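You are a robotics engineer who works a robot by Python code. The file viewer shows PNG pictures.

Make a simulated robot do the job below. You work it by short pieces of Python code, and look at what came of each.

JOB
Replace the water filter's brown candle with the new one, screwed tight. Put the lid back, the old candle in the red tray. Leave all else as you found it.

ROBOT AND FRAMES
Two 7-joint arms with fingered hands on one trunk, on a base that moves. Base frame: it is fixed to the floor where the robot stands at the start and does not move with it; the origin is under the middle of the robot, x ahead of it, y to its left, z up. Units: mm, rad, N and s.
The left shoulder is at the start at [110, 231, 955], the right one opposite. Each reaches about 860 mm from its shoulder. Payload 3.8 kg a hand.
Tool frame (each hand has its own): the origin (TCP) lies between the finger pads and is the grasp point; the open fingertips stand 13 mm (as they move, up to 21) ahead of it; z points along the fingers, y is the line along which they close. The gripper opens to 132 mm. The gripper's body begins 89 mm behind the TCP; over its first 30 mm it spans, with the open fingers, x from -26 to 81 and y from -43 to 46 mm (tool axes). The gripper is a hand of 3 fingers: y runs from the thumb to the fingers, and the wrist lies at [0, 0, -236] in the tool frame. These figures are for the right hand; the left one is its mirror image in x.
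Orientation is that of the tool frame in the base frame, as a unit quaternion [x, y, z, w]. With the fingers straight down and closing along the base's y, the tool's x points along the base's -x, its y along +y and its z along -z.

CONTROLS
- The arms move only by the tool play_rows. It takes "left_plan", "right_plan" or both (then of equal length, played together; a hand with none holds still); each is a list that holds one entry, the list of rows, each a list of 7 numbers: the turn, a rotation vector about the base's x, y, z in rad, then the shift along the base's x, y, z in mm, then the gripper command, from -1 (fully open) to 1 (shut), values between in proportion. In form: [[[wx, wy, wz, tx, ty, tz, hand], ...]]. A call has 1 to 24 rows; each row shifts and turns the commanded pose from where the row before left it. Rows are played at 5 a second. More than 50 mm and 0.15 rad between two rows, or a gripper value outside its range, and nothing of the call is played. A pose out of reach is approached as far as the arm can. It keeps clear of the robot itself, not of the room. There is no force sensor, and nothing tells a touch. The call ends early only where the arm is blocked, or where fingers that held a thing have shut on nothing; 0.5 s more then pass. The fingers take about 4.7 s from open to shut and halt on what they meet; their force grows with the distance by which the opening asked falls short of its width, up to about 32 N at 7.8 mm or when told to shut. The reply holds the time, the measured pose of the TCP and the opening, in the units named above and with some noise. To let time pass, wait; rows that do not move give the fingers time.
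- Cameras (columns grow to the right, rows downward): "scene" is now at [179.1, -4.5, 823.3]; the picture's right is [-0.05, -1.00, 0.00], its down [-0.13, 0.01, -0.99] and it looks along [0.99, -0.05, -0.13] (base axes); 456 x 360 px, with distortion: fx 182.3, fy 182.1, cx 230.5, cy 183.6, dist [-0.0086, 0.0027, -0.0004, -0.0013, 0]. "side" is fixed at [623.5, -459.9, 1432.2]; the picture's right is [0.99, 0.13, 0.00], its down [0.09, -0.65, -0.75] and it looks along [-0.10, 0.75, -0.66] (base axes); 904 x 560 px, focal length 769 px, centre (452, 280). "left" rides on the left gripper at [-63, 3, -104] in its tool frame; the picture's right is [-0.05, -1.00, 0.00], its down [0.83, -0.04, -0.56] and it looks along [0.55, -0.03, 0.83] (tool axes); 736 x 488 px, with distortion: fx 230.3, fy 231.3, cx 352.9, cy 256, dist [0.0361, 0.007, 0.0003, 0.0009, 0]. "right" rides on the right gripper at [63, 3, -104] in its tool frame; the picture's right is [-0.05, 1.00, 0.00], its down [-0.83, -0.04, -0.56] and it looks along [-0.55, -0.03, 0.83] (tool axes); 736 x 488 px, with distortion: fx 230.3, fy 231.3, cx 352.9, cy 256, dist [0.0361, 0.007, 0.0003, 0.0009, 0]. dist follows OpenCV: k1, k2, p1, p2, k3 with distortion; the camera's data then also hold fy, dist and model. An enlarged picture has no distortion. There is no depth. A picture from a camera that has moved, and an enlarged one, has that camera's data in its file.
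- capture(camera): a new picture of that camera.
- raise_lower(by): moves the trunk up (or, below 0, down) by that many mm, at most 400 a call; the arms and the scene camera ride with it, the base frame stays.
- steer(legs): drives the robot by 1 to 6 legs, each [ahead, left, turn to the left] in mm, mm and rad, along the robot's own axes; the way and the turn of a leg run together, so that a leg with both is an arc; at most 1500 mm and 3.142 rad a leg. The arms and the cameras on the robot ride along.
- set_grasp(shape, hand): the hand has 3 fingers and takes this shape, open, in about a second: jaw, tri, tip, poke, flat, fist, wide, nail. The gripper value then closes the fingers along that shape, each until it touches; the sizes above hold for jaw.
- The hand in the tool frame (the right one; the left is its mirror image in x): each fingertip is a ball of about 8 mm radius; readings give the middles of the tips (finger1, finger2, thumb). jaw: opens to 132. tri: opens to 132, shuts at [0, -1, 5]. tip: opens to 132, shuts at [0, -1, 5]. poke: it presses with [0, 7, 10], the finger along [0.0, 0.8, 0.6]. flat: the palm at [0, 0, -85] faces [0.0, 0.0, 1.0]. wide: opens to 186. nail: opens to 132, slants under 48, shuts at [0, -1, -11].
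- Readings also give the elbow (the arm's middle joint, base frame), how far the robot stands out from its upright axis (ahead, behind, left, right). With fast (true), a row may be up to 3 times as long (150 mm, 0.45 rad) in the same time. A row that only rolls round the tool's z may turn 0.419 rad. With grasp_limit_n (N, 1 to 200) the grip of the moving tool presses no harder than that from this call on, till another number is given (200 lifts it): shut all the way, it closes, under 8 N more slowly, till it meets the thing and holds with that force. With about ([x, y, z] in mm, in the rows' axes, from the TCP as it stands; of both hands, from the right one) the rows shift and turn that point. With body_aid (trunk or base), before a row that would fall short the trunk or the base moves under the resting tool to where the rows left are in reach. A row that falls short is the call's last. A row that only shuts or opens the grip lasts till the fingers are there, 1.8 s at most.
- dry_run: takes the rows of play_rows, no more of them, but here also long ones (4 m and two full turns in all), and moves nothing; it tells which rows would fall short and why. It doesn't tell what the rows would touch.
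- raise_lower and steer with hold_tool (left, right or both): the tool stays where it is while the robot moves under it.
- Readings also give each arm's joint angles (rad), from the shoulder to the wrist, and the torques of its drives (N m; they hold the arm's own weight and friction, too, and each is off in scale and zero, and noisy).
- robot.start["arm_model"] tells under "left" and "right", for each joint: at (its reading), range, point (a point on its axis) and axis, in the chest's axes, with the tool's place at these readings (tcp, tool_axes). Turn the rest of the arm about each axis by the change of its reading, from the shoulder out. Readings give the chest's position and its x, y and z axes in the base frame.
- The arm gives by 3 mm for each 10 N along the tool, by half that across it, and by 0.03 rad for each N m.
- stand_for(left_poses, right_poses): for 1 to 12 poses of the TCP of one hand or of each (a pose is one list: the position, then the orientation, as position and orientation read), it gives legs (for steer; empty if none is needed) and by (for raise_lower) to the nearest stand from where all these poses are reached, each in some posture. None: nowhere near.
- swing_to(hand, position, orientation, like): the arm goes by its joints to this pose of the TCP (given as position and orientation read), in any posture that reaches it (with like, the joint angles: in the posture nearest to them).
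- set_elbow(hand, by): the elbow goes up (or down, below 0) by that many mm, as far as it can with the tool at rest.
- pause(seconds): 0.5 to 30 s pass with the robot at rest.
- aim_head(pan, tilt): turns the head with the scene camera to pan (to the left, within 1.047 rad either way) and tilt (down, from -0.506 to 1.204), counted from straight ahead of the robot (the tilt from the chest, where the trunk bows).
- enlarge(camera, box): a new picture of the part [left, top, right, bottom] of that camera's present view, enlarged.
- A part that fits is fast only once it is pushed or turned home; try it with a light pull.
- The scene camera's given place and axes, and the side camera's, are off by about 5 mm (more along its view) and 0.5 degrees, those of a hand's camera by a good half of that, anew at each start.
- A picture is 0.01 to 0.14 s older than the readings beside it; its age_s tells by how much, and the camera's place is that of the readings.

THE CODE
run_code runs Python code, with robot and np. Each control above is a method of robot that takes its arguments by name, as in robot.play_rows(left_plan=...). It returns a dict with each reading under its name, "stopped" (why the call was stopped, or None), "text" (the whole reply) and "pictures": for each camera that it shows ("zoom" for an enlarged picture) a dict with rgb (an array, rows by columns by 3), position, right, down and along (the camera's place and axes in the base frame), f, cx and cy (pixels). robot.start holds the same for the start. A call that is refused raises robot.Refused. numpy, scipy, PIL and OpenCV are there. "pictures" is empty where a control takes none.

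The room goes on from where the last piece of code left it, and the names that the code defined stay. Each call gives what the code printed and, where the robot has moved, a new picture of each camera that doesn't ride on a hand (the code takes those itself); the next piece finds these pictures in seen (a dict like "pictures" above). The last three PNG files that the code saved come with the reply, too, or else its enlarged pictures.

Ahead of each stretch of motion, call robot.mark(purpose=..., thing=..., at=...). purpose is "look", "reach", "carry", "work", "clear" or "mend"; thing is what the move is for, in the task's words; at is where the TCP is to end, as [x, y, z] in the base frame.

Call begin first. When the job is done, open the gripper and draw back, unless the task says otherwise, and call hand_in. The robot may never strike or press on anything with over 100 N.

Request:
begin()

```text
The code runs in /workdir/runs/start0.
clock: 0.0
left_position: [490.1, 206.3, 1040.7]
left_orientation: [-0.001, 1.0, 0.001, 0.0]
left_width: 131.7
left_shape: jaw
left_fingertips: [[-12.5, 74.5, 5.0], [11.8, 74.0, 5.0], [-0.8, -74.7, 3.9]]
left_joint angles: [2.852, 1.244, -1.499, 1.475, -1.0, 2.011, -0.628]
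left_joint torques: [11.53, -1.66, 4.84, -2.64, 0.02, 0.03, 0.03]
left_elbow: [315.5, 402.6, 1137.8]
right_position: [419.5, -129.2, 985.9]
right_orientation: [0.0, 1.0, -0.001, 0.0]
right_width: 131.8
right_shape: jaw
right_fingertips: [[11.8, 74.1, 5.2], [-11.8, 74.0, 5.1], [0.0, -75.4, 4.0]]
right_joint angles: [2.512, 1.143, -1.002, 1.841, 2.145, -2.011, -0.115]
right_joint torques: [15.63, 0.96, 4.72, -1.2, 0.13, -0.22, -0.15]
right_elbow: [363.3, -389.5, 1080.8]
trunk travel left (down, up): [-233.0, 248.0]
robot x, y, heading: [0.5, 1.4, -0.003]
stands out: [578.0, 300.0, 472.0, 459.0]
chest position: [67.1, 0.4, 939.1]
chest axes: [[0.8064, 0.0, -0.5914], [0.0, 1.0, 0.0], [0.5914, 0.0, 0.8064]]
head pan, tilt: [-0.047, 0.129]
at 0 s; pictures: scene, side
```

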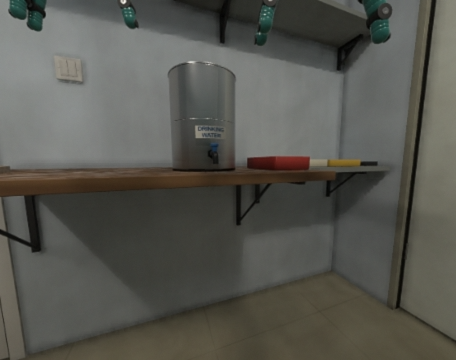

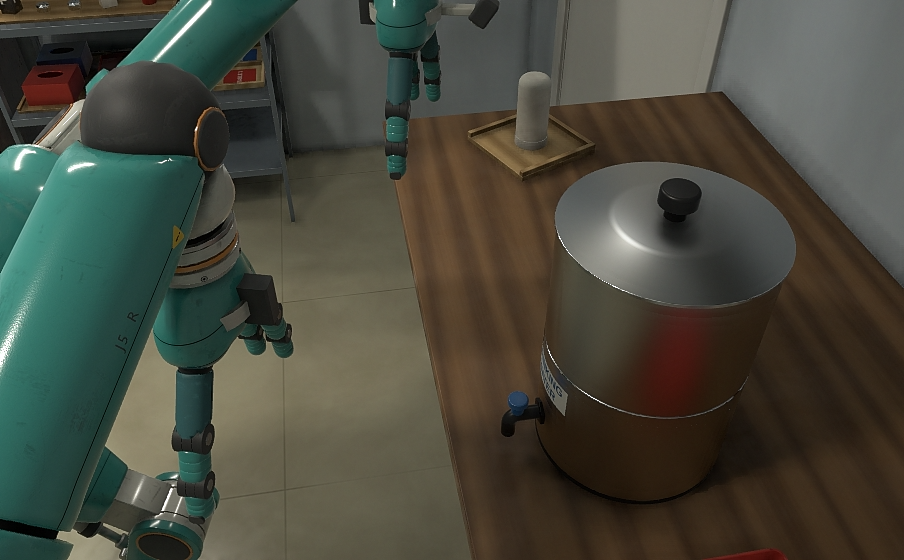

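```python
from PIL import Image
import json
print(robot.start.keys())
print(robot.start['arm_model'])
for c,p in robot.start['pictures'].items():
    print(c,{k:v for k,v in p.items() if k!='rgb'})
def save(p,name,s=1):
    im=Image.fromarray(np.asarray(p['rgb']).astype('uint8'))
    if s!=1: im=im.resize((int(im.width*s),int(im.height*s)),Image.LANCZOS)
    im.save(name)
L0=robot.capture(camera='left'); R0=robot.capture(camera='right')
print(L0['text'])
L0=L0['pictures']['left'];R0=R0['pictures']['right']
save(L0,'l.png',1.5);save(R0,'r.png',1.5);save(robot.start['pictures']['scene'],'s.png',2.5)
```

```text
dict_keys(['stopped', 'text', 'clock', 'left_position', 'left_orientation', 'left_width', 'left_shape', 'left_fingertips', 'left_joint angles', 'left_joint torques', 'left_elbow', 'right_position', 'right_orientation', 'right_width', 'right_shape', 'right_fingertips', 'right_joint angles', 'right_joint torques', 'right_elbow', 'trunk travel left (down, up)', 'robot x, y, heading', 'stands out', 'chest position', 'chest axes', 'head pan, tilt', 'pictures', 'arm_model'])
{'left': {'at': [2.85169, 1.24442, -1.49906, 1.47515, -1.0006, 2.00992, -0.62762], 'range': [[-1.15192, 2.96706], [-0.40143, 2.56563], [-2.56563, 2.56563], [0.03491, 2.51327], [-2.86234, 2.86234], [-2.00713, 2.00713], [-3.00197, 3.00197]], 'point': [[20.0, 173.9, 0.0], [25.8, 231.1, 38.2], [42.0, 289.9, 113.2], [84.7, 403.6, 305.7], [106.0, 354.1, 389.6], [142.0, 206.0, 522.7], [174.5, 205.9, 478.4]], 'axis': [[0.0, -0.9553, -0.2955], [-0.9583, -0.0845, 0.2731], [-0.1676, -0.6079, -0.7761], [0.9724, 0.0277, -0.2316], [-0.1775, 0.7319, -0.6579], [0.6523, 0.5881, 0.4782], [-0.5915, 0.0004, 0.8063]], 'slides': [False, False, False, False, False, False, False], 'tcp': [281.8, 205.9, 332.1], 'tool_axes':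 [[-0.8063, -0.0011, -0.5915], [-0.0007, 1.0, -0.001], [0.5915, -0.0004, -0.8063]]}, 'right': {'at': [2.5117, 1.14319, -1.0013, 1.8415, 2.14536, -2.0101, -0.11537], 'range': [[-1.15192, 2.96706], [-0.40143, 2.56563], [-2.56563, 2.56563], [0.03491, 2.51327], [-2.86234, 2.86234], [-2.00713, 2.00713], [-3.00197, 3.00197]], 'point': [[20.0, -173.9, 0.0], [32.0, -232.0, 35.2], [69.9, -285.7, 106.2], [156.4, -387.8, 290.4], [151.1, -311.8, 354.7], [117.2, -129.8, 436.6], [149.7, -129.8, 392.2]], 'axis': [[0.0, -0.9553, 0.2955], [0.8081, -0.1741, -0.5628], [0.3918, -0.5546, 0.7341], [-0.9177, -0.2921, 0.2692], [-0.1675, 0.8991, 0.4044], [0.801, -0.115, 0.5875], [0.5914, 0.0, -0.8064]], 'slides': [False, False, False, False, False, False, False], 'tcp': [257.0, -129.8, 246.0], 'tool_axes': [[-0.8064, 0.0, -0.5914], [0.0, 1.0, -0.0001], [0.5914, 0.0, -0.8064]]}}
scene {'position': array([179.1,  -4.5, 823.3]), 'right': array([-0.0468, -0.9989,  0.    ]), 'down': array([-0.1286,  0.006 , -0.9917]), 'along': array([ 0.9906, -0.0465, -0.1288]), 'f': 182.3, 'cx': 230.5, 'cy': 183.6, 'fy': 182.1, 'dist': array([-0.0086,  0.0027, -0.0004, -0.0013,  0.    ]), 'model': 'radial', 'age_s': 0.029}
right {'position': array([ 356.6, -126.3, 1090.1]), 'right': array([5.230e-02, 9.987e-01, 1.000e-04]), 'down': array([ 0.8302, -0.0436,  0.5557]), 'along': array([ 0.5549, -0.0291, -0.8314]), 'f': 230.3, 'cx': 352.9, 'cy': 256.0, 'fy': 231.3, 'dist': array([0.0361, 0.007 , 0.0003, 0.0009, 0.    ]), 'model': 'radial', 'age_s': 0.03}
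left {'position': array([ 550.8,  210.3, 1145.5]), 'right': array([ 0.0535, -0.9986,  0.0012]), 'down': array([-0.8304, -0.0438,  0.5555]), 'along': array([-0.5547, -0.0307, -0.8315]), 'f': 230.3, 'cx': 352.9, 'cy': 256.0, 'fy': 231.3, 'dist': array([0.0361, 0.007 , 0.0003, 0.0009, 0.    ]), 'model': 'radial', 'age_s': 0.025}
side {'position': array([ 623.5, -459.9, 1432.2]), 'right': array([0.9911, 0.1332, 0.    ]), 'down': array([ 0.0878, -0.6535, -0.7518]), 'along': array([-0.1001,  0.7451, -0.6594]), 'f': 769.3, 'cx': 452.0, 'cy': 280.0, 'age_s': 0.082}
taken
at 0 s; pictures: l.png, r.png, s.png
```

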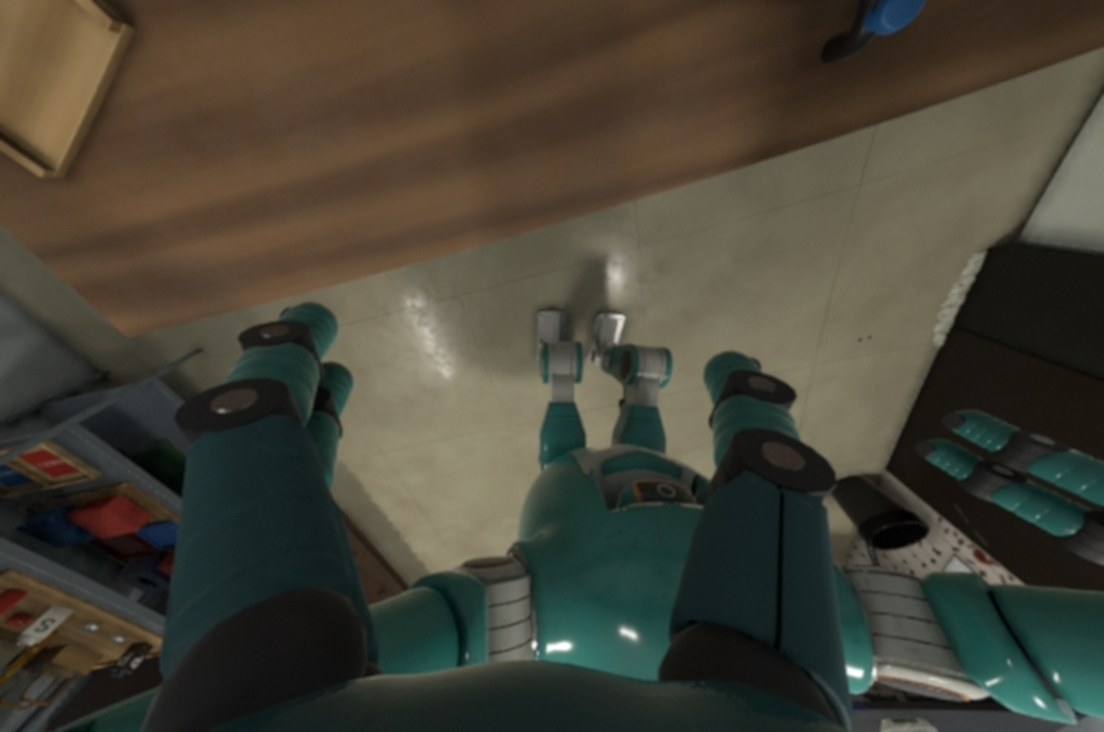

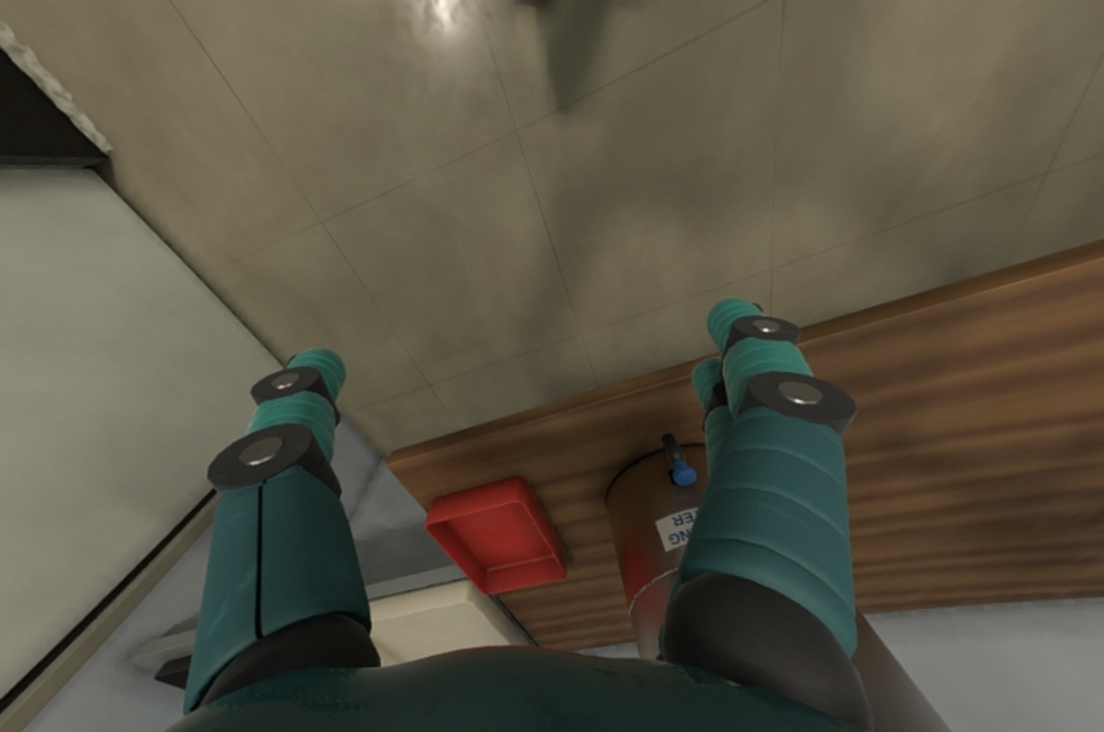

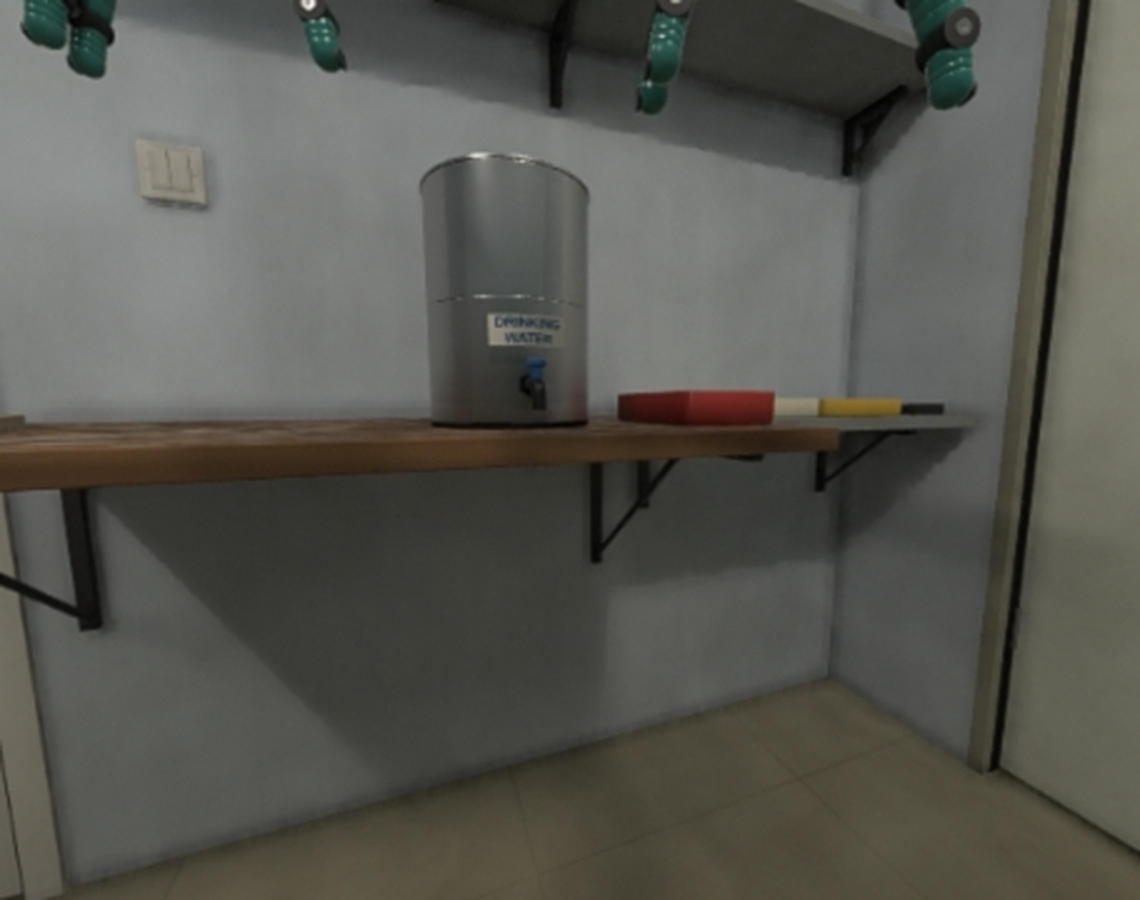

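```python
import cv2
from scipy.spatial.transform import Rotation as Rot
def ray(p,u,v):
    K=np.array([[p['f'],0,p['cx']],[0,p.get('fy',p['f']),p['cy']],[0,0,1.]])
    d=p.get('dist',None)
    if d is not None:
        x,y=cv2.undistortPointsIter(np.array([[[u,v]]],float),K,np.array(d,float),None,None,(3,100,1e-9))[0,0]
    else:
        x,y=(u-p['cx'])/K[0,0],(v-p['cy'])/K[1,1]
    r=x*np.array(p['right'])+y*np.array(p['down'])+np.array(p['along'])
    return np.array(p['position'],float),r/np.linalg.norm(r)
def proj(p,X):
    X=np.atleast_2d(np.array(X,float))-np.array(p['position'])
    Xc=np.stack([X@np.array(p['right']),X@np.array(p['down']),X@np.array(p['along'])],1)
    K=np.array([[p['f'],0,p['cx']],[0,p.get('fy',p['f']),p['cy']],[0,0,1.]])
    d=p.get('dist',None)
    uv,_=cv2.projectPoints(Xc,np.zeros(3),np.zeros(3),K,np.array(d if d is not None else np.zeros(5),float))
    return uv[:,0,:]
def onz(p,u,v,z):
    o,r=ray(p,u,v); return o+r*(z-o[2])/r[2]
def tri(*obs):
    A=np.zeros((3,3));b=np.zeros(3);rs=[]
    for p,u,v in obs:
        o,r=ray(p,u,v);M=np.eye(3)-np.outer(r,r);A+=M;b+=M@o;rs.append((o,M))
    X=np.linalg.solve(A,b)
    return X,[float(np.linalg.norm(M@(X-o))) for o,M in rs]
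def zoom(cam,box,name=None):
    z=robot.enlarge(camera=cam,box=box)['pictures']['zoom']
    if name: save(z,name)
    return z
S0=robot.start['pictures']['scene'];D0=robot.start['pictures']['side']
Z1=zoom('side',[450,50,620,190],'z1.png')
Z2=zoom('side',[490,140,820,520],'z2.png')
Z3=zoom('scene',[150,45,330,190],'z3.png')
for z in (Z1,Z2,Z3): print(z['rgb'].shape,{k:v for k,v in z.items() if k!='rgb'})
```

```text
(560, 904, 3) {'position': array([ 623.5, -459.9, 1432.2]), 'right': array([0.9911, 0.1332, 0.    ]), 'down': array([ 0.0878, -0.6535, -0.7518]), 'along': array([-0.1001,  0.7451, -0.6594]), 'f': 3077.2, 'cx': 120.0, 'cy': 920.0, 'age_s': 0.082}
(560, 904, 3) {'position': array([ 623.5, -459.9, 1432.2]), 'right': array([0.9911, 0.1332, 0.    ]), 'down': array([ 0.0878, -0.6535, -0.7518]), 'along': array([-0.1001,  0.7451, -0.6594]), 'f': 1133.7, 'cx': 237.9, 'cy': 206.3, 'age_s': 0.082}
(360, 456, 3) {'position': array([179.1,  -4.5, 823.3]), 'right': array([-0.0468, -0.9989,  0.    ]), 'down': array([-0.1286,  0.006 , -0.9917]), 'along': array([ 0.9906, -0.0465, -0.1288]), 'f': 449.1, 'cx': 203.5, 'cy': 343.7, 'age_s': 0.029}
at 0 s; pictures: z1.png, z2.png, z3.png
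```

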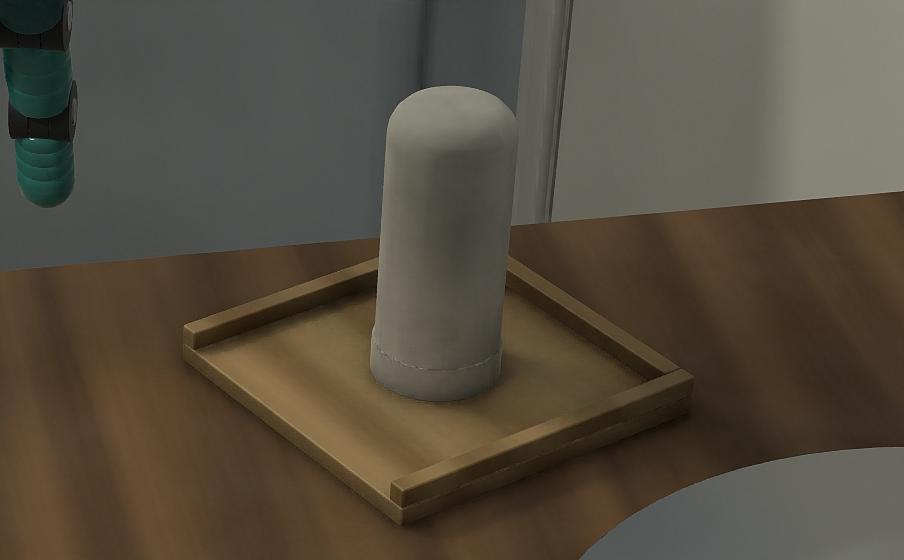

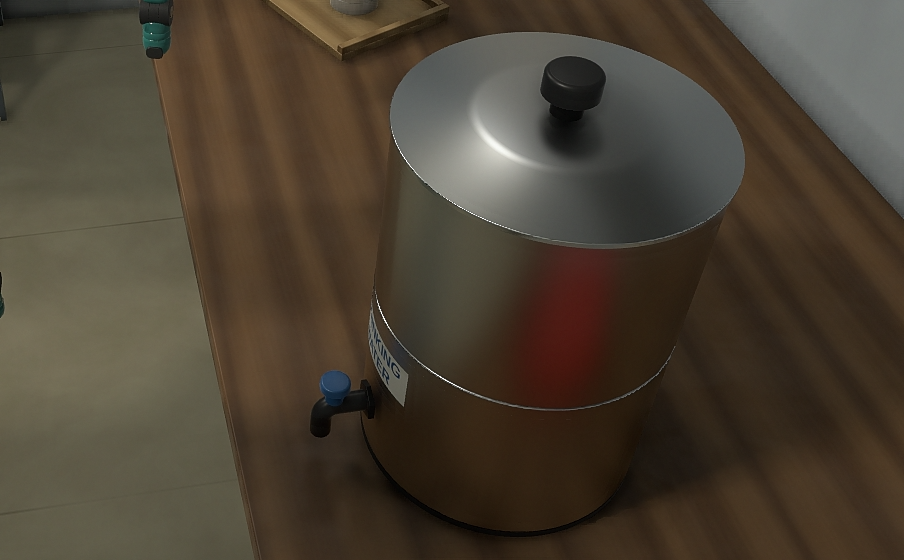

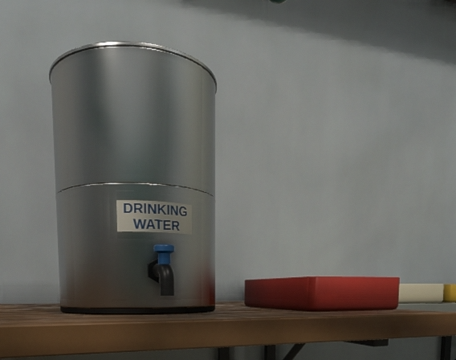

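```python
print('tap top',tri((Z2,335,379),(Z3,164,245),(R0,684/1.5,477/1.5)))
print('tap spout',tri((Z2,319,434),(Z3,167,295),(L0,830/1.5,52/1.5)))
# counter left front corner
print('corner',tri((L0,126/1.5,335/1.5),(D0,386,120)))
print('tray corner',tri((L0,133/1.5,28/1.5),(Z1,402,522)))
print('tray corner2',tri((L0,58/1.5,177/1.5),(Z1,184,358)))
print('right corner',tri((R0,389/1.5,463/1.5),(S0,839/2.5,429/2.5)))
from scipy.optimize import least_squares
def fitcirc(obs,x0,fix=None):
    def res(x):
        out=[]
        th=np.linspace(0,2*np.pi,1440)
        P=np.stack([x[0]+x[3]*np.cos(th),x[1]+x[3]*np.sin(th),x[2]+0*th],1)
        for p,pts in obs:
            uv=proj(p,P)
            for q in pts:
                d=np.linalg.norm(uv-np.array(q),axis=1);i=d.argmin()
                t=uv[(i+1)%1439]-uv[i-1];t/=np.linalg.norm(t)
                e=np.array(q)-uv[i]
                out.append((t[0]*e[1]-t[1]*e[0])*np.linalg.norm(P[i]-p['position'])/p['f'])
        if fix:
            for k,v in fix.items(): out.append(100*(x[k]-v))
        return out
    r=least_squares(res,x0,diff_step=1e-4)
    return r.x,np.round(r.fun,1)
lidpts=[(390,113),(530,32),(745,160),(600,244),(450,45),(650,56),(700,88),(440,190),(500,226),(700,226)]
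print(fitcirc([(Z2,lidpts),(Z3,[(49,74),(125,41),(217,84),(80,47),(180,53)])],[750,0,1050,100]))
print(fitcirc([(Z2,[(520,536),(440,516),(380,468),(590,521)]),(Z3,[(140,315),(80,314),(200,313)])],[750,0,790,100]))
Z4=zoom('side',[640,160,720,235],'z1.png')
Z5=zoom('right',[250,290,410,410],'z2.png')
Z6=zoom('scene',[150,0,400,120],'z3.png')
```

```text
tap top (array([622.8136727 ,  13.048166  , 864.05322982]), [7.14503796484503, 2.0846991615535764, 5.84850304298423])
tap spout (array([611.67423263,  11.35117103, 815.54370703]), [3.9104598297121744, 1.8511245677410622, 3.142822338494351])
corner (array([377.2901092 , 586.90626217, 828.17924851]), [2.001434861850156, 2.0014348618501767])
tray corner (array([596.80397032, 479.24349347, 803.41363246]), [3.9072480984537963, 3.907248098453946])
tray corner2 (array([504.56764035, 584.76212703, 803.42148557]), [3.857276604591928, 3.857276604591767])
right corner (array([ 660.82143119, -313.59225472,  791.97019135]), [0.7989134221151997, 0.7989134221151073])
(array([ 736.0742614 ,   51.90113949, 1055.46042655,   93.29233726]), array([ 3.3,  3.2, -1.5, -1.9,  4.1,  2.5,  0.2, -1.6, -0.7, -1.7,  2.3,
        2.1, -5.6,  4.3,  2.8]))
(array([737.54269687,  64.63415968, 793.00675443,  97.19140535]), array([-0.2, -0.4,  0.3,  0.1, -0.1, -1.1,  1.4]))
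at 0 s; pictures: z1.png, z2.png, z3.png
```

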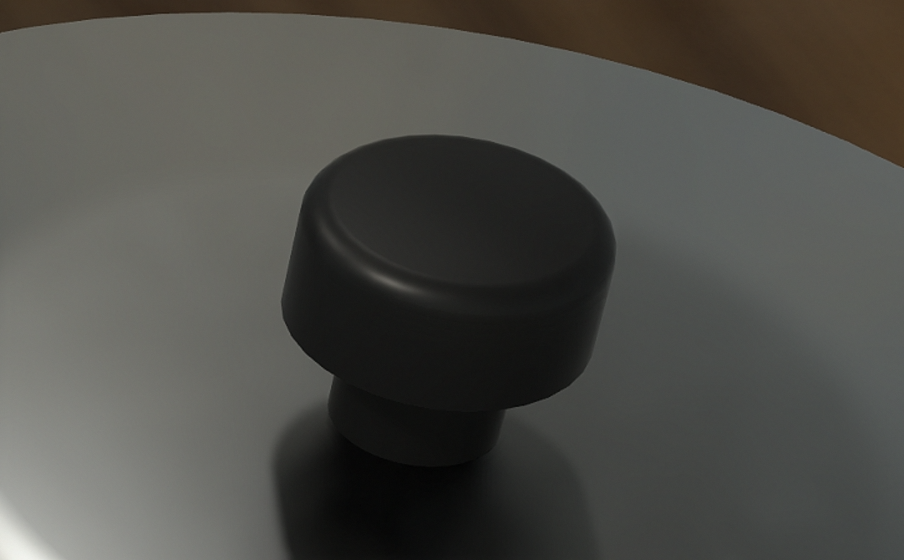

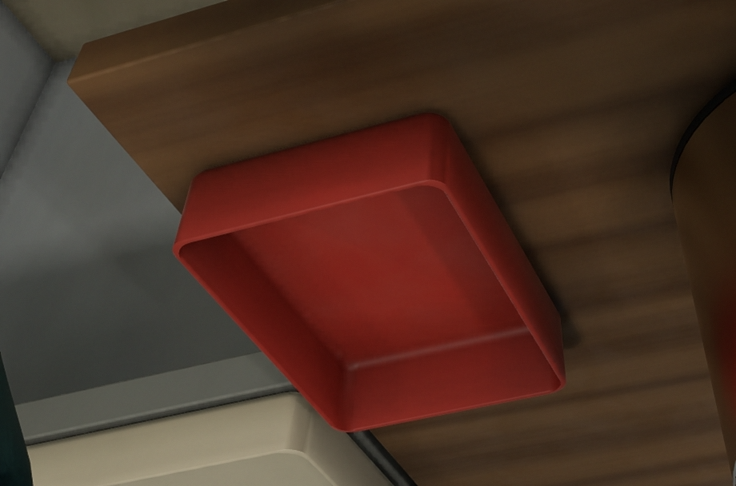

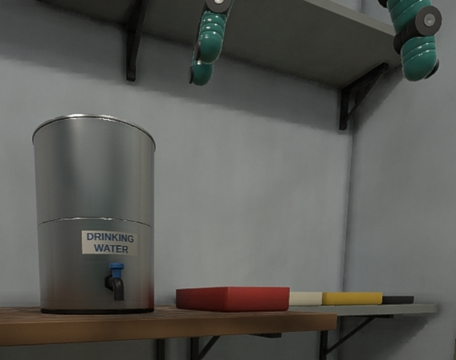

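```python
st=robot.start
def tips(st,h):
    R=Rot.from_quat(st[h+'_orientation']);return np.array(st[h+'_position'])+R.apply(np.array(st[h+'_fingertips']))
from PIL import ImageDraw
def mark(p,pts,name,s=1,rad=None,col='red'):
    im=Image.fromarray(np.asarray(p['rgb']).astype('uint8'))
    im=im.resize((int(im.width*s),int(im.height*s)),Image.LANCZOS);d=ImageDraw.Draw(im)
    for X,(u,v) in zip(pts,proj(p,pts)):
        r=1 if rad is None else s*rad*p['f']/((np.array(X)-p['position'])@p['along'])
        u=(u+.5)*s-.5;v=(v+.5)*s-.5
        d.ellipse([u-r,v-r,u+r,v+r],outline=col)
    im.save(name)
T=np.vstack([tips(st,'left'),tips(st,'right')])
Za=zoom('side',[340,60,480,200]);Zb=zoom('side',[140,300,340,540])
mark(Za,T,'z1.png',rad=8);mark(Zb,T,'z2.png',rad=8);mark(S0,T,'z3.png',2.5,rad=8)
for z in (790,795,800):
  print(z,'edge L',[onz(L0,u/1.5,v/1.5,z).round() for u,v in [(126,335),(500,239),(1100,48)]])
  print('edge R',[onz(R0,u/1.5,v/1.5,z).round() for u,v in [(389,463),(600,399),(1100,260),(537,648),(1100,598)]])
  print('edge D',[onz(D0,u,v,z).round() for u,v in [(472,558),(400,210),(722,92),(903,287)]])
```

```text
790 edge L [array([354., 634., 790.]), array([479., 234., 790.]), array([ 611., -179.,  790.])]
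edge R [array([ 663., -314.,  790.]), array([580., -62., 790.]), array([466., 307., 790.]), array([1199., -155.,  790.]), array([971., 670., 790.])]
edge D [array([ 594., -106.,  790.]), array([433., 405., 790.]), array([929., 825., 790.]), array([1088.,  328.,  790.])]
795 edge L [array([357., 628., 795.]), array([480., 234., 795.]), array([ 610., -174.,  795.])]
edge R [array([ 658., -311.,  795.]), array([576., -63., 795.]), array([464., 299., 795.]), array([1185., -155.,  795.]), array([961., 657., 795.])]
edge D [array([ 594., -109.,  795.]), array([435., 398., 795.]), array([927., 815., 795.]), array([1084.,  322.,  795.])]
800 edge L [array([360., 622., 800.]), array([481., 234., 800.]), array([ 609., -168.,  800.])]
edge R [array([ 653., -308.,  800.]), array([573., -64., 800.]), array([462., 292., 800.]), array([1171., -154.,  800.]), array([951., 644., 800.])]
edge D [array([ 595., -112.,  800.]), array([436., 391., 800.]), array([924., 805., 800.]), array([1081.,  316.,  800.])]
at 0 s; pictures: z1.png, z2.png, z3.png
```

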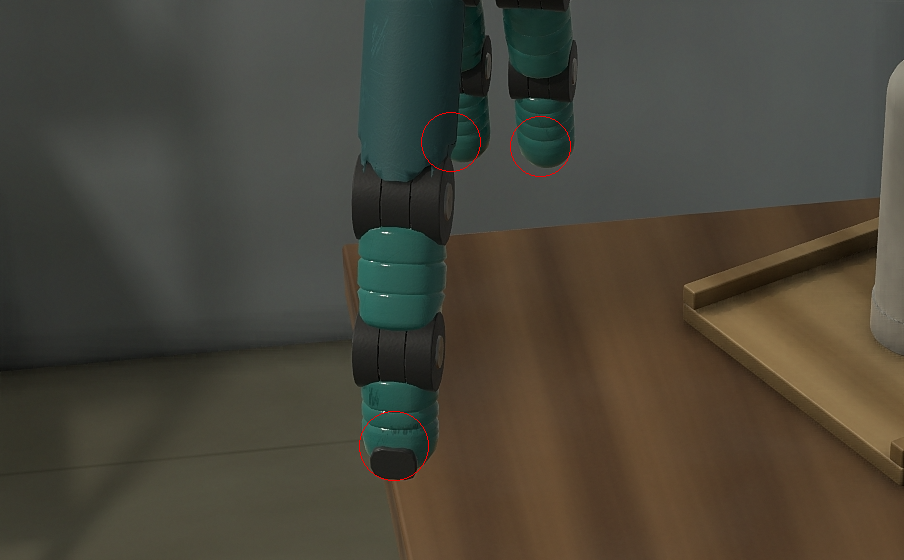

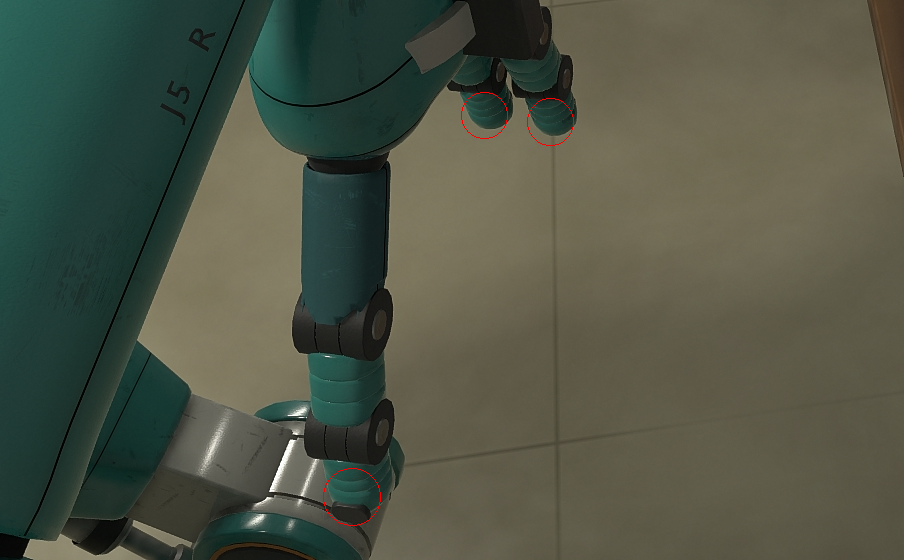

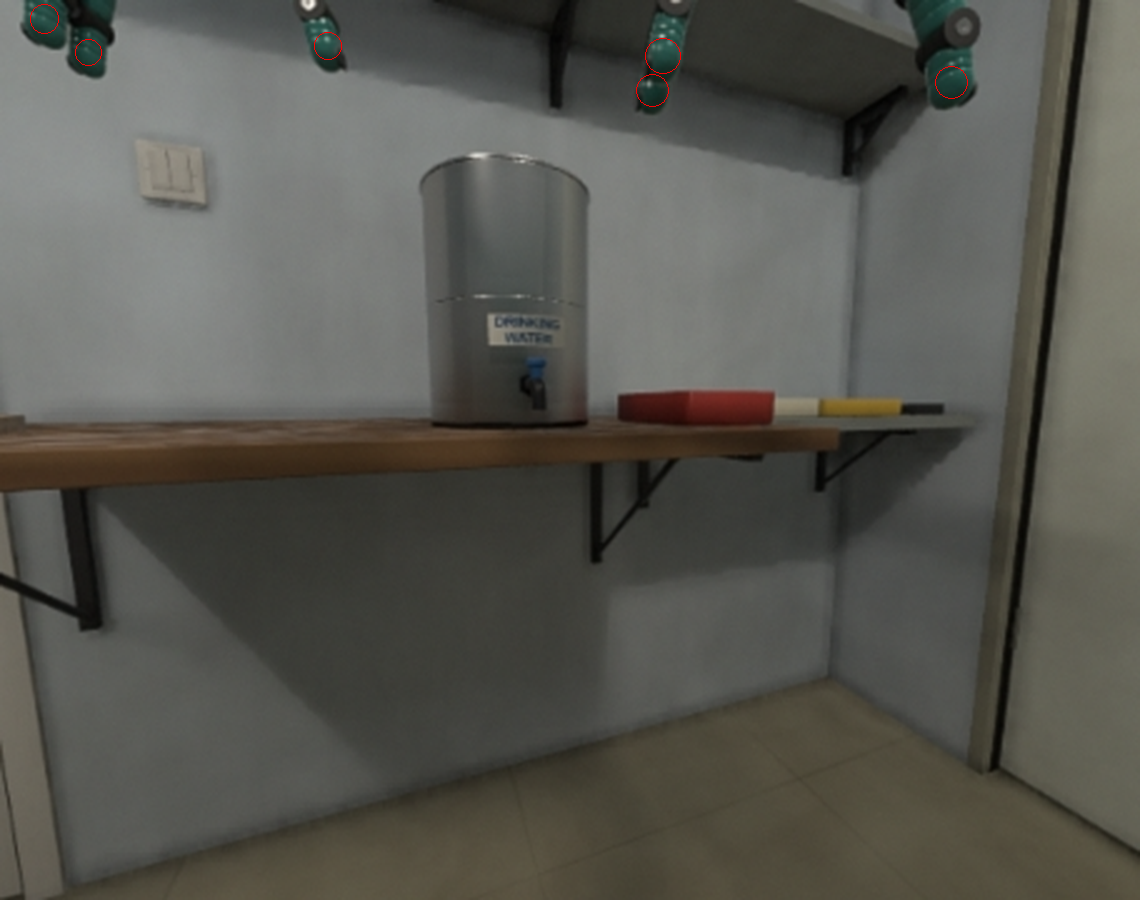

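```python
def circ(c,r,n=72):
    th=np.linspace(0,2*np.pi,n,endpoint=False)
    return np.stack([c[0]+r*np.cos(th),c[1]+r*np.sin(th),c[2]+0*th],1)
for z in (795,800,805):
    print(fitcirc([(Z1,[(436,401),(371,368),(500,372),(385,388),(480,392),(410,398),(460,399)])],[620,600,800,25],{2:z}))
print('tray',[onz(Z1,u,v,793).round() for u,v in [(402,525),(184,359),(691,411)]])
# side only fit of filter: bottom ring, seam, lid with same axis
for z in (790,793,796):
    print('bottom',fitcirc([(Z2,[(520,536),(440,516),(380,468),(590,521),(363,435),(620,495)])],[750,50,790,100],{2:z}))
for z in (1030,1040,1045,1050):
    print('lid',fitcirc([(Z2,lidpts)],[740,50,1050,100],{2:z}))
for z in (905,910,915,920):
    print('seam',fitcirc([(Z2,[(375,290),(400,344),(450,383),(500,403),(560,409),(620,398),(660,372),(676,347)])],[740,50,915,100],{2:z}))
for z in (1080,1090,1100):
    print('knob top',onz(Z4,460,213,z), np.linalg.norm(onz(Z4,304,195,z-2)-onz(Z4,615,245,z-2)))
print('red', tri((Z5,438,183),(Z3,311,277)),tri((Z5,176,249),(Z3,399,277)),tri((Z5,565,387),(Z3,245,280)))
print([onz(Z5,u,v,828).round() for u,v in [(440,180),(172,248),(340,434),(569,388)]])
n=np.array([np.cos(.314),np.sin(.314),0])
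for u,v in [(847,120),(552,40),(843,176)]:
    o,r=ray(S0,u/2.5,v/2.5);print('shelf',o+r*(1132-o@n)/(r@n))
```

```text
(array([605.78746493, 605.23485457, 795.00000005,  25.50833677]), array([-0. , -0.3,  0.2,  0.4, -0.4,  0.2, -0.1,  0. ]))
(array([605.92645288, 596.87692235, 800.00000005,  25.30817707]), array([-0. , -0.3,  0.2,  0.4, -0.4,  0.2, -0.1,  0. ]))
(array([606.06544082, 588.51899014, 805.00000005,  25.10801738]), array([-0. , -0.3,  0.2,  0.4, -0.4,  0.2, -0.1,  0. ]))
tray [array([600., 495., 793.]), array([507., 601., 793.]), array([706., 589., 793.])]
bottom (array([737.72454592,  67.11386929, 790.00000009,  97.50007883]), array([-0. , -0.4,  0.1,  0.5,  0. , -0.3,  0. ]))
bottom (array([737.19095155,  64.65195359, 793.00000009,  97.04461227]), array([-0. , -0.4,  0.1,  0.5,  0. , -0.3,  0. ]))
bottom (array([736.65735926,  62.19003986, 796.00000009,  96.58914686]), array([-0. , -0.4,  0.1,  0.5,  0. , -0.3,  0. ]))
lid (array([ 741.85190642,   90.60048766, 1030.00000185,  100.86525958]), array([ 0.3,  0.2, -0.3,  0.1,  0.5,  0.5, -1.2, -1.6,  0.5,  1. ,  0. ]))
lid (array([ 738.90934177,   76.91325607, 1040.0000018 ,   98.35741726]), array([ 0.3,  0.2, -0.3,  0.1,  0.5,  0.5, -1.1, -1.6,  0.5,  1. ,  0. ]))
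lid (array([ 737.43818999,   70.0696434 , 1045.00000176,   97.10349057]), array([ 0.3,  0.2, -0.3,  0.1,  0.5,  0.5, -1.1, -1.6,  0.5,  1. ,  0. ]))
lid (array([ 735.96676859,   63.22602345, 1050.00000175,   95.84957481]), array([ 0.3,  0.2, -0.2,  0.1,  0.5,  0.5, -1.1, -1.5,  0.4,  1. ,  0. ]))
seam (array([739.12965478,  78.08407921, 905.00000013,  97.24107694]), array([-0.2,  0.2,  0. ,  0.4, -0.4, -0.2, -0. ,  0.1,  0. ]))
seam (array([738.03301405,  72.98179474, 910.00000011,  96.31883236]), array([-0.2,  0.2,  0. ,  0.4, -0.4, -0.2, -0. ,  0.1,  0. ]))
seam (array([736.93637296,  67.87952431, 915.00000013,  95.3965949 ]), array([-0.2,  0.2,  0. ,  0.4, -0.4, -0.2, -0. ,  0.1,  0. ]))
seam (array([735.83973209,  62.77724688, 920.00000013,  94.47435388]), array([-0.2,  0.2,  0. ,  0.4, -0.3, -0.2, -0. ,  0.1,  0. ]))
knob top [ 737.547319     73.00658278 1080.        ] 32.86466514359409
knob top [ 734.3091782    57.87578827 1090.        ] 31.936808984825216
knob top [ 731.0710374    42.74499375 1100.        ] 31.00895282605637
red (array([ 690.80758829, -152.6506237 ,  832.46306577]), [1.3154313737059669, 1.3154313737060175]) (array([ 728.03275926, -272.36750322,  833.52748981]), [0.27276570694049684, 0.2727657069404945]) (array([858.09693749, -99.19197234, 831.21403915]), [0.30749087375614415, 0.30749087375616097])
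[array([ 694., -153.,  828.]), array([ 735., -277.,  828.]), array([ 907., -222.,  828.]), array([865., -97., 828.])]
shelf [1443.53676422 -780.1326393  1556.70791487]
shelf [1191.58747932   -4.29205365 1540.59924844]
shelf [1443.20044901 -779.09700632 1418.22674711]
at 0 s; pictures: none, as the robot has not moved
```

```python
R0q=Rot.from_quat([0,1,0,0])
def Rd(psi): return Rot.from_rotvec([0,0,psi])*R0q
def pose(p,psi): return [float(x) for x in p]+[float(x) for x in Rd(psi).as_quat()]
Lp=[pose([736,63,1075],0),pose([736,63,1180],2.5),pose([736,63,1000],2.5),pose([736,63,1000],-2),pose([606,595,885],2.5),pose([640,320,820],0)]
Rp=[pose([736,63,1180],2.5),pose([736,63,1000],2.5),pose([736,63,1000],-2),pose([800,-187,880],2)]
r=robot.stand_for(left_poses=Lp,right_poses=Rp);print(r['text'])
r=robot.stand_for(left_poses=Lp);print(r['text'])
r=robot.stand_for(right_poses=Rp);print(r['text'])
AM=robot.start['arm_model']
def fk(h,q):
    m=AM[h];R=np.eye(3);t=np.zeros(3);P=[]
    for i in range(7):
        p=np.array(m['point'][i]);P.append(R@p+t)
        Ri=Rot.from_rotvec(np.array(m['axis'][i])*(q[i]-m['at'][i])).as_matrix()
        t=t+R@(p-Ri@p);R=R@Ri
    return R@np.array(m['tcp'])+t,R@np.array(m['tool_axes']).T,np.array(P)
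def chest(s): return np.array(s['chest position']),np.array(s['chest axes']).T
for h in ('left','right'):
    c,C=chest(st);p,R,P=fk(h,st[h+'_joint angles']);print(c+C@p,(C@R).round(3),(c+P@C.T).round())
```

```text
legs: [[375.0, 0.0, 0.0]]
by: 200.0
legs: [[300.0, 0.0, 0.0]]
by: 200.0
legs: [[300.0, 150.0, 0.0]]
by: 200.0
[ 490.47620398  206.26118834 1040.38259386] [[-1.    -0.    -0.001]
 [-0.     1.     0.   ]
 [ 0.001  0.    -1.   ]] [[  83.  174.  927.]
 [ 110.  231.  955.]
 [ 168.  290. 1006.]
 [ 316.  404. 1136.]
 [ 383.  354. 1191.]
 [ 491.  206. 1277.]
 [ 491.  206. 1222.]]
[ 419.96864607 -129.59380453  985.46159909] [[-1.     0.001 -0.   ]
 [ 0.001  1.    -0.001]
 [ 0.    -0.001 -1.   ]] [[  83. -174.  927.]
 [ 114. -232.  949.]
 [ 186. -285.  983.]
 [ 365. -387. 1081.]
 [ 399. -311. 1136.]
 [ 420. -129. 1222.]
 [ 420. -129. 1167.]]
at 0 s; pictures: scene, side
```

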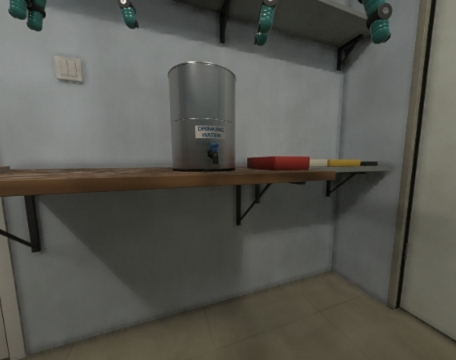

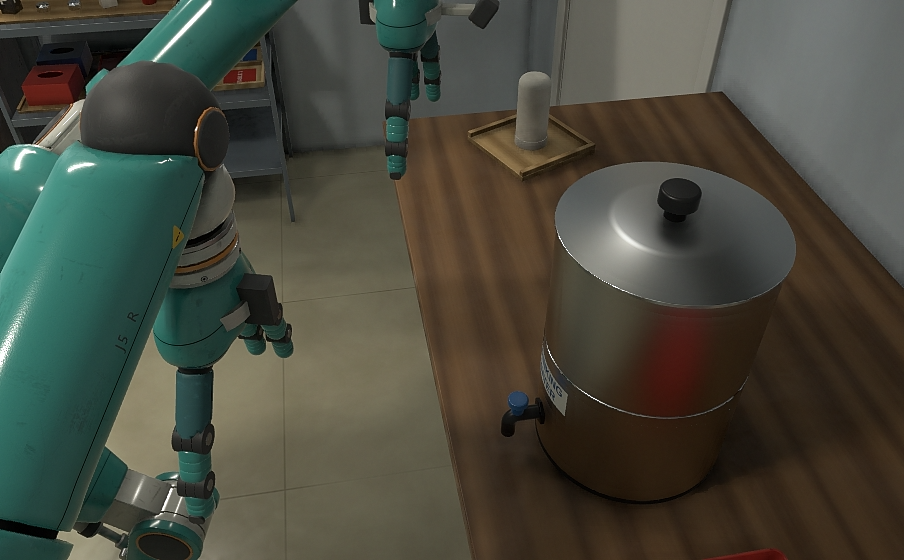

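```python
robot.mark(purpose='reach',thing='lid of the water filter',at=[490,206,1270])
s=robot.raise_lower(by=230);print(s['text'])
```

```text
clock: 3.4
left_position: [492.7, 205.2, 1267.8]
left_orientation: [-0.001, 1.0, 0.0, -0.002]
left_width: 131.7
left_shape: jaw
left_fingertips: [[-12.5, 74.5, 5.0], [11.8, 74.0, 5.0], [-0.8, -74.7, 3.9]]
left_joint angles: [2.283, 1.023, -1.391, 1.164, -1.117, 2.005, -0.834]
left_joint torques: [14.78, 2.06, 5.03, -1.96, 0.01, 0.11, 0.06]
left_elbow: [279.4, 364.8, 1371.5]
right_position: [422.6, -129.3, 1213.8]
right_orientation: [0.001, 1.0, 0.0, -0.002]
right_width: 131.8
right_shape: jaw
right_fingertips: [[11.8, 74.1, 5.2], [-11.8, 74.0, 5.1], [0.0, -75.4, 4.0]]
right_joint angles: [2.028, 0.979, -0.993, 1.609, 1.995, -2.009, -0.337]
right_joint torques: [19.18, 3.24, 5.42, -0.33, 0.22, -0.3, -0.08]
right_elbow: [309.1, -369.6, 1316.4]
trunk travel left (down, up): [-463.0, 18.0]
robot x, y, heading: [0.7, 1.4, -0.003]
stands out: [581.0, 280.0, 433.0, 443.0]
chest position: [0.9, 0.8, 1166.9]
chest axes: [[0.977, 0.0, -0.2133], [0.0, 1.0, -0.0001], [0.2133, 0.0001, 0.977]]
head pan, tilt: [-0.047, 0.129]
at 3 s; pictures: scene, side
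```

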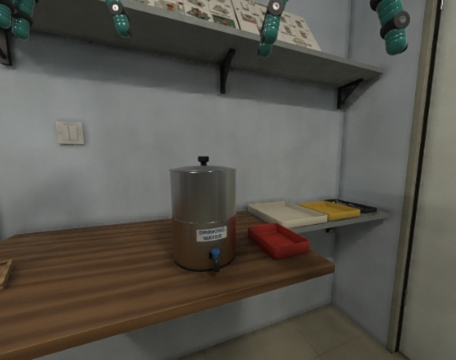

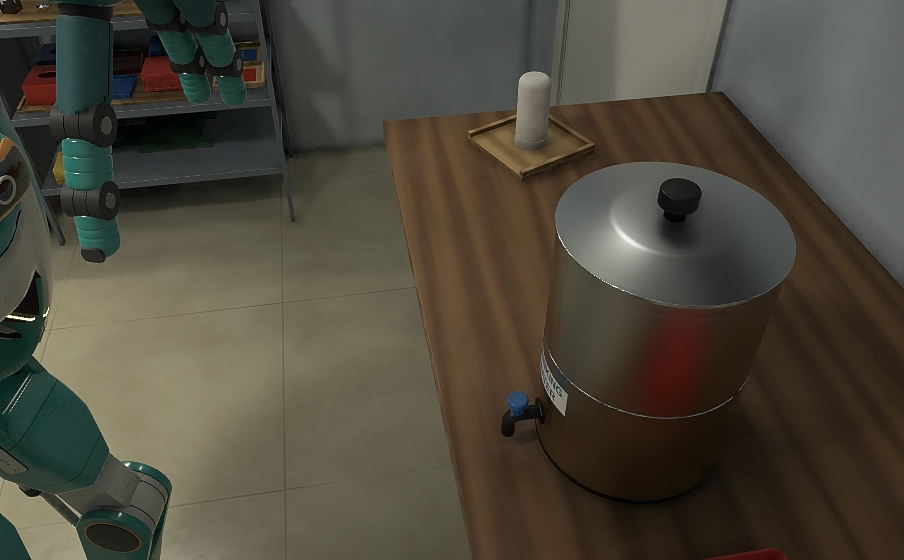

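```python
S1=seen['scene'];print({k:v for k,v in S1.items() if k!='rgb'})
save(S1,'s.png',2.5)
L1=robot.capture(camera='left')['pictures']['left'];R1=robot.capture(camera='right')['pictures']['right']
save(R1,'r.png',1.5)
Z7=zoom('scene',[160,145,245,200],'z1.png')
def ik(h,p,Rm,c,C,q0,w=0.02):
    m=AM[h];lo,hi=np.array(m['range']).T
    pc=C.T@(np.array(p)-c);Rc=C.T@Rm
    def res(q):
        a,B,_=fk(h,q)
        return np.r_[(a-pc)/100,Rot.from_matrix(B@Rc.T).as_rotvec()*3,w*(q-q0)*np.array([1,1,1,1,1,1,.05])]
    r=least_squares(res,np.clip(q0,lo+1e-3,hi-1e-3),bounds=(lo,hi))
    return r.x,np.linalg.norm(r.fun[:3])*100,np.linalg.norm(r.fun[3:6])/3
c0,C0=chest(s)
tv=np.array([-n[1],n[0],0])
for (nn,tt,hd) in [(300,-100,.314),(330,-80,.314)]:
    b=nn*n+tt*tv;Rb=Rot.from_rotvec([0,0,hd]).as_matrix();c=b+Rb@c0;C=Rb@C0
    print('stand',b.round())
    for h,ps in (('left',[[736,63,1180],[736,63,1075],[736,63,1000],[640,320,830],[606,595,885]]),('right',[[736,63,1180],[736,63,1000],[800,-187,1150],[800,-187,880]])):
        q=np.array(s[h+'_joint angles'])
        for p in ps:
            q,e,a=ik(h,p,Rd(hd).as_matrix(),c,C,q);print(h,p,q.round(2),round(e,1),round(a,3),(c+C@fk(h,q)[2][3]).round())
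```

```text
{'position': array([ 204.4,   -4.5, 1077.1]), 'right': array([-4.690e-02, -9.989e-01,  1.000e-04]), 'down': array([-0.1297,  0.006 , -0.9915]), 'along': array([ 0.9904, -0.0465, -0.1298]), 'f': 182.3, 'cx': 230.5, 'cy': 183.6, 'fy': 182.1, 'dist': array([-0.0086,  0.0027, -0.0004, -0.0013,  0.    ]), 'model': 'radial', 'age_s': 0.048}
stand [316.  -2.   0.]
left [736, 63, 1180] [ 2.27  0.51 -1.3   1.28 -1.09  1.75 -0.25] 0.0 0.0 [ 559.  295. 1350.]
left [736, 63, 1075] [ 2.11  0.51 -1.37  1.48 -1.21  1.57 -0.15] 0.0 0.0 [ 577.  316. 1301.]
left [736, 63, 1000] [ 2.01  0.49 -1.44  1.55 -1.31  1.45 -0.11] 0.0 0.0 [ 588.  321. 1264.]
left [640, 320, 830] [ 1.61  1.15 -1.69  2.02 -1.68  1.12 -0.34] 0.0 0.0 [ 454.  513. 1198.]
left [606, 595, 885] [ 1.55  1.56 -1.67  1.56 -1.34  1.17 -1.3 ] 0.0 0.0 [ 331.  553. 1231.]
right [736, 63, 1180] [ 2.01  0.84 -1.02  1.62  1.95 -1.93 -0.23] 0.0 0.0 [ 733. -213. 1302.]
right [736, 63, 1000] [ 1.71  0.84 -1.16  1.88  1.68 -1.66 -0.16] 0.0 0.0 [ 753. -234. 1208.]
right [800, -187, 1150] [ 1.77  1.54 -1.02  1.84  1.97 -1.9  -0.77] 0.0 0.0 [ 654. -425. 1280.]
right [800, -187, 880] [ 1.29  1.49 -1.25  2.04  1.54 -1.31 -0.71] 0.0 0.0 [ 662. -440. 1195.]
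stand [339.  26.   0.]
left [736, 63, 1180] [ 2.29  0.48 -1.28  1.33 -1.07  1.73 -0.15] 0.0 0.0 [ 582.  311. 1354.]
left [736, 63, 1075] [ 2.14  0.47 -1.35  1.53 -1.2   1.56 -0.06] 0.0 0.0 [ 602.  330. 1305.]
left [736, 63, 1000] [ 2.03  0.44 -1.43  1.6  -1.31  1.44 -0.01] 0.0 0.0 [ 613.  334. 1267.]
left [640, 320, 830] [ 1.62  1.13 -1.71  2.12 -1.73  1.13 -0.2 ] 0.0 0.0 [ 482.  537. 1198.]
left [606, 595, 885] [ 1.58  1.63 -1.7   1.73 -1.38  1.14 -1.2 ] 0.0 0.0 [ 332.  582. 1241.]
right [736, 63, 1180] [ 1.99  0.92 -0.98  1.76  2.   -1.93 -0.15] 0.0 0.0 [ 754. -212. 1301.]
right [736, 63, 1000] [ 1.67  0.91 -1.13  2.02  1.69 -1.66 -0.09] 0.0 0.0 [ 773. -232. 1206.]
right [800, -187, 1150] [ 1.75  1.66 -0.99  1.93  2.01 -1.89 -0.79] 0.0 0.0 [ 648. -422. 1282.]
right [800, -187, 880] [ 1.25  1.6  -1.26  2.13  1.55 -1.25 -0.73] 0.0 0.0 [ 659. -434. 1211.]
at 3 s; pictures: s.png, r.png, z1.png
```

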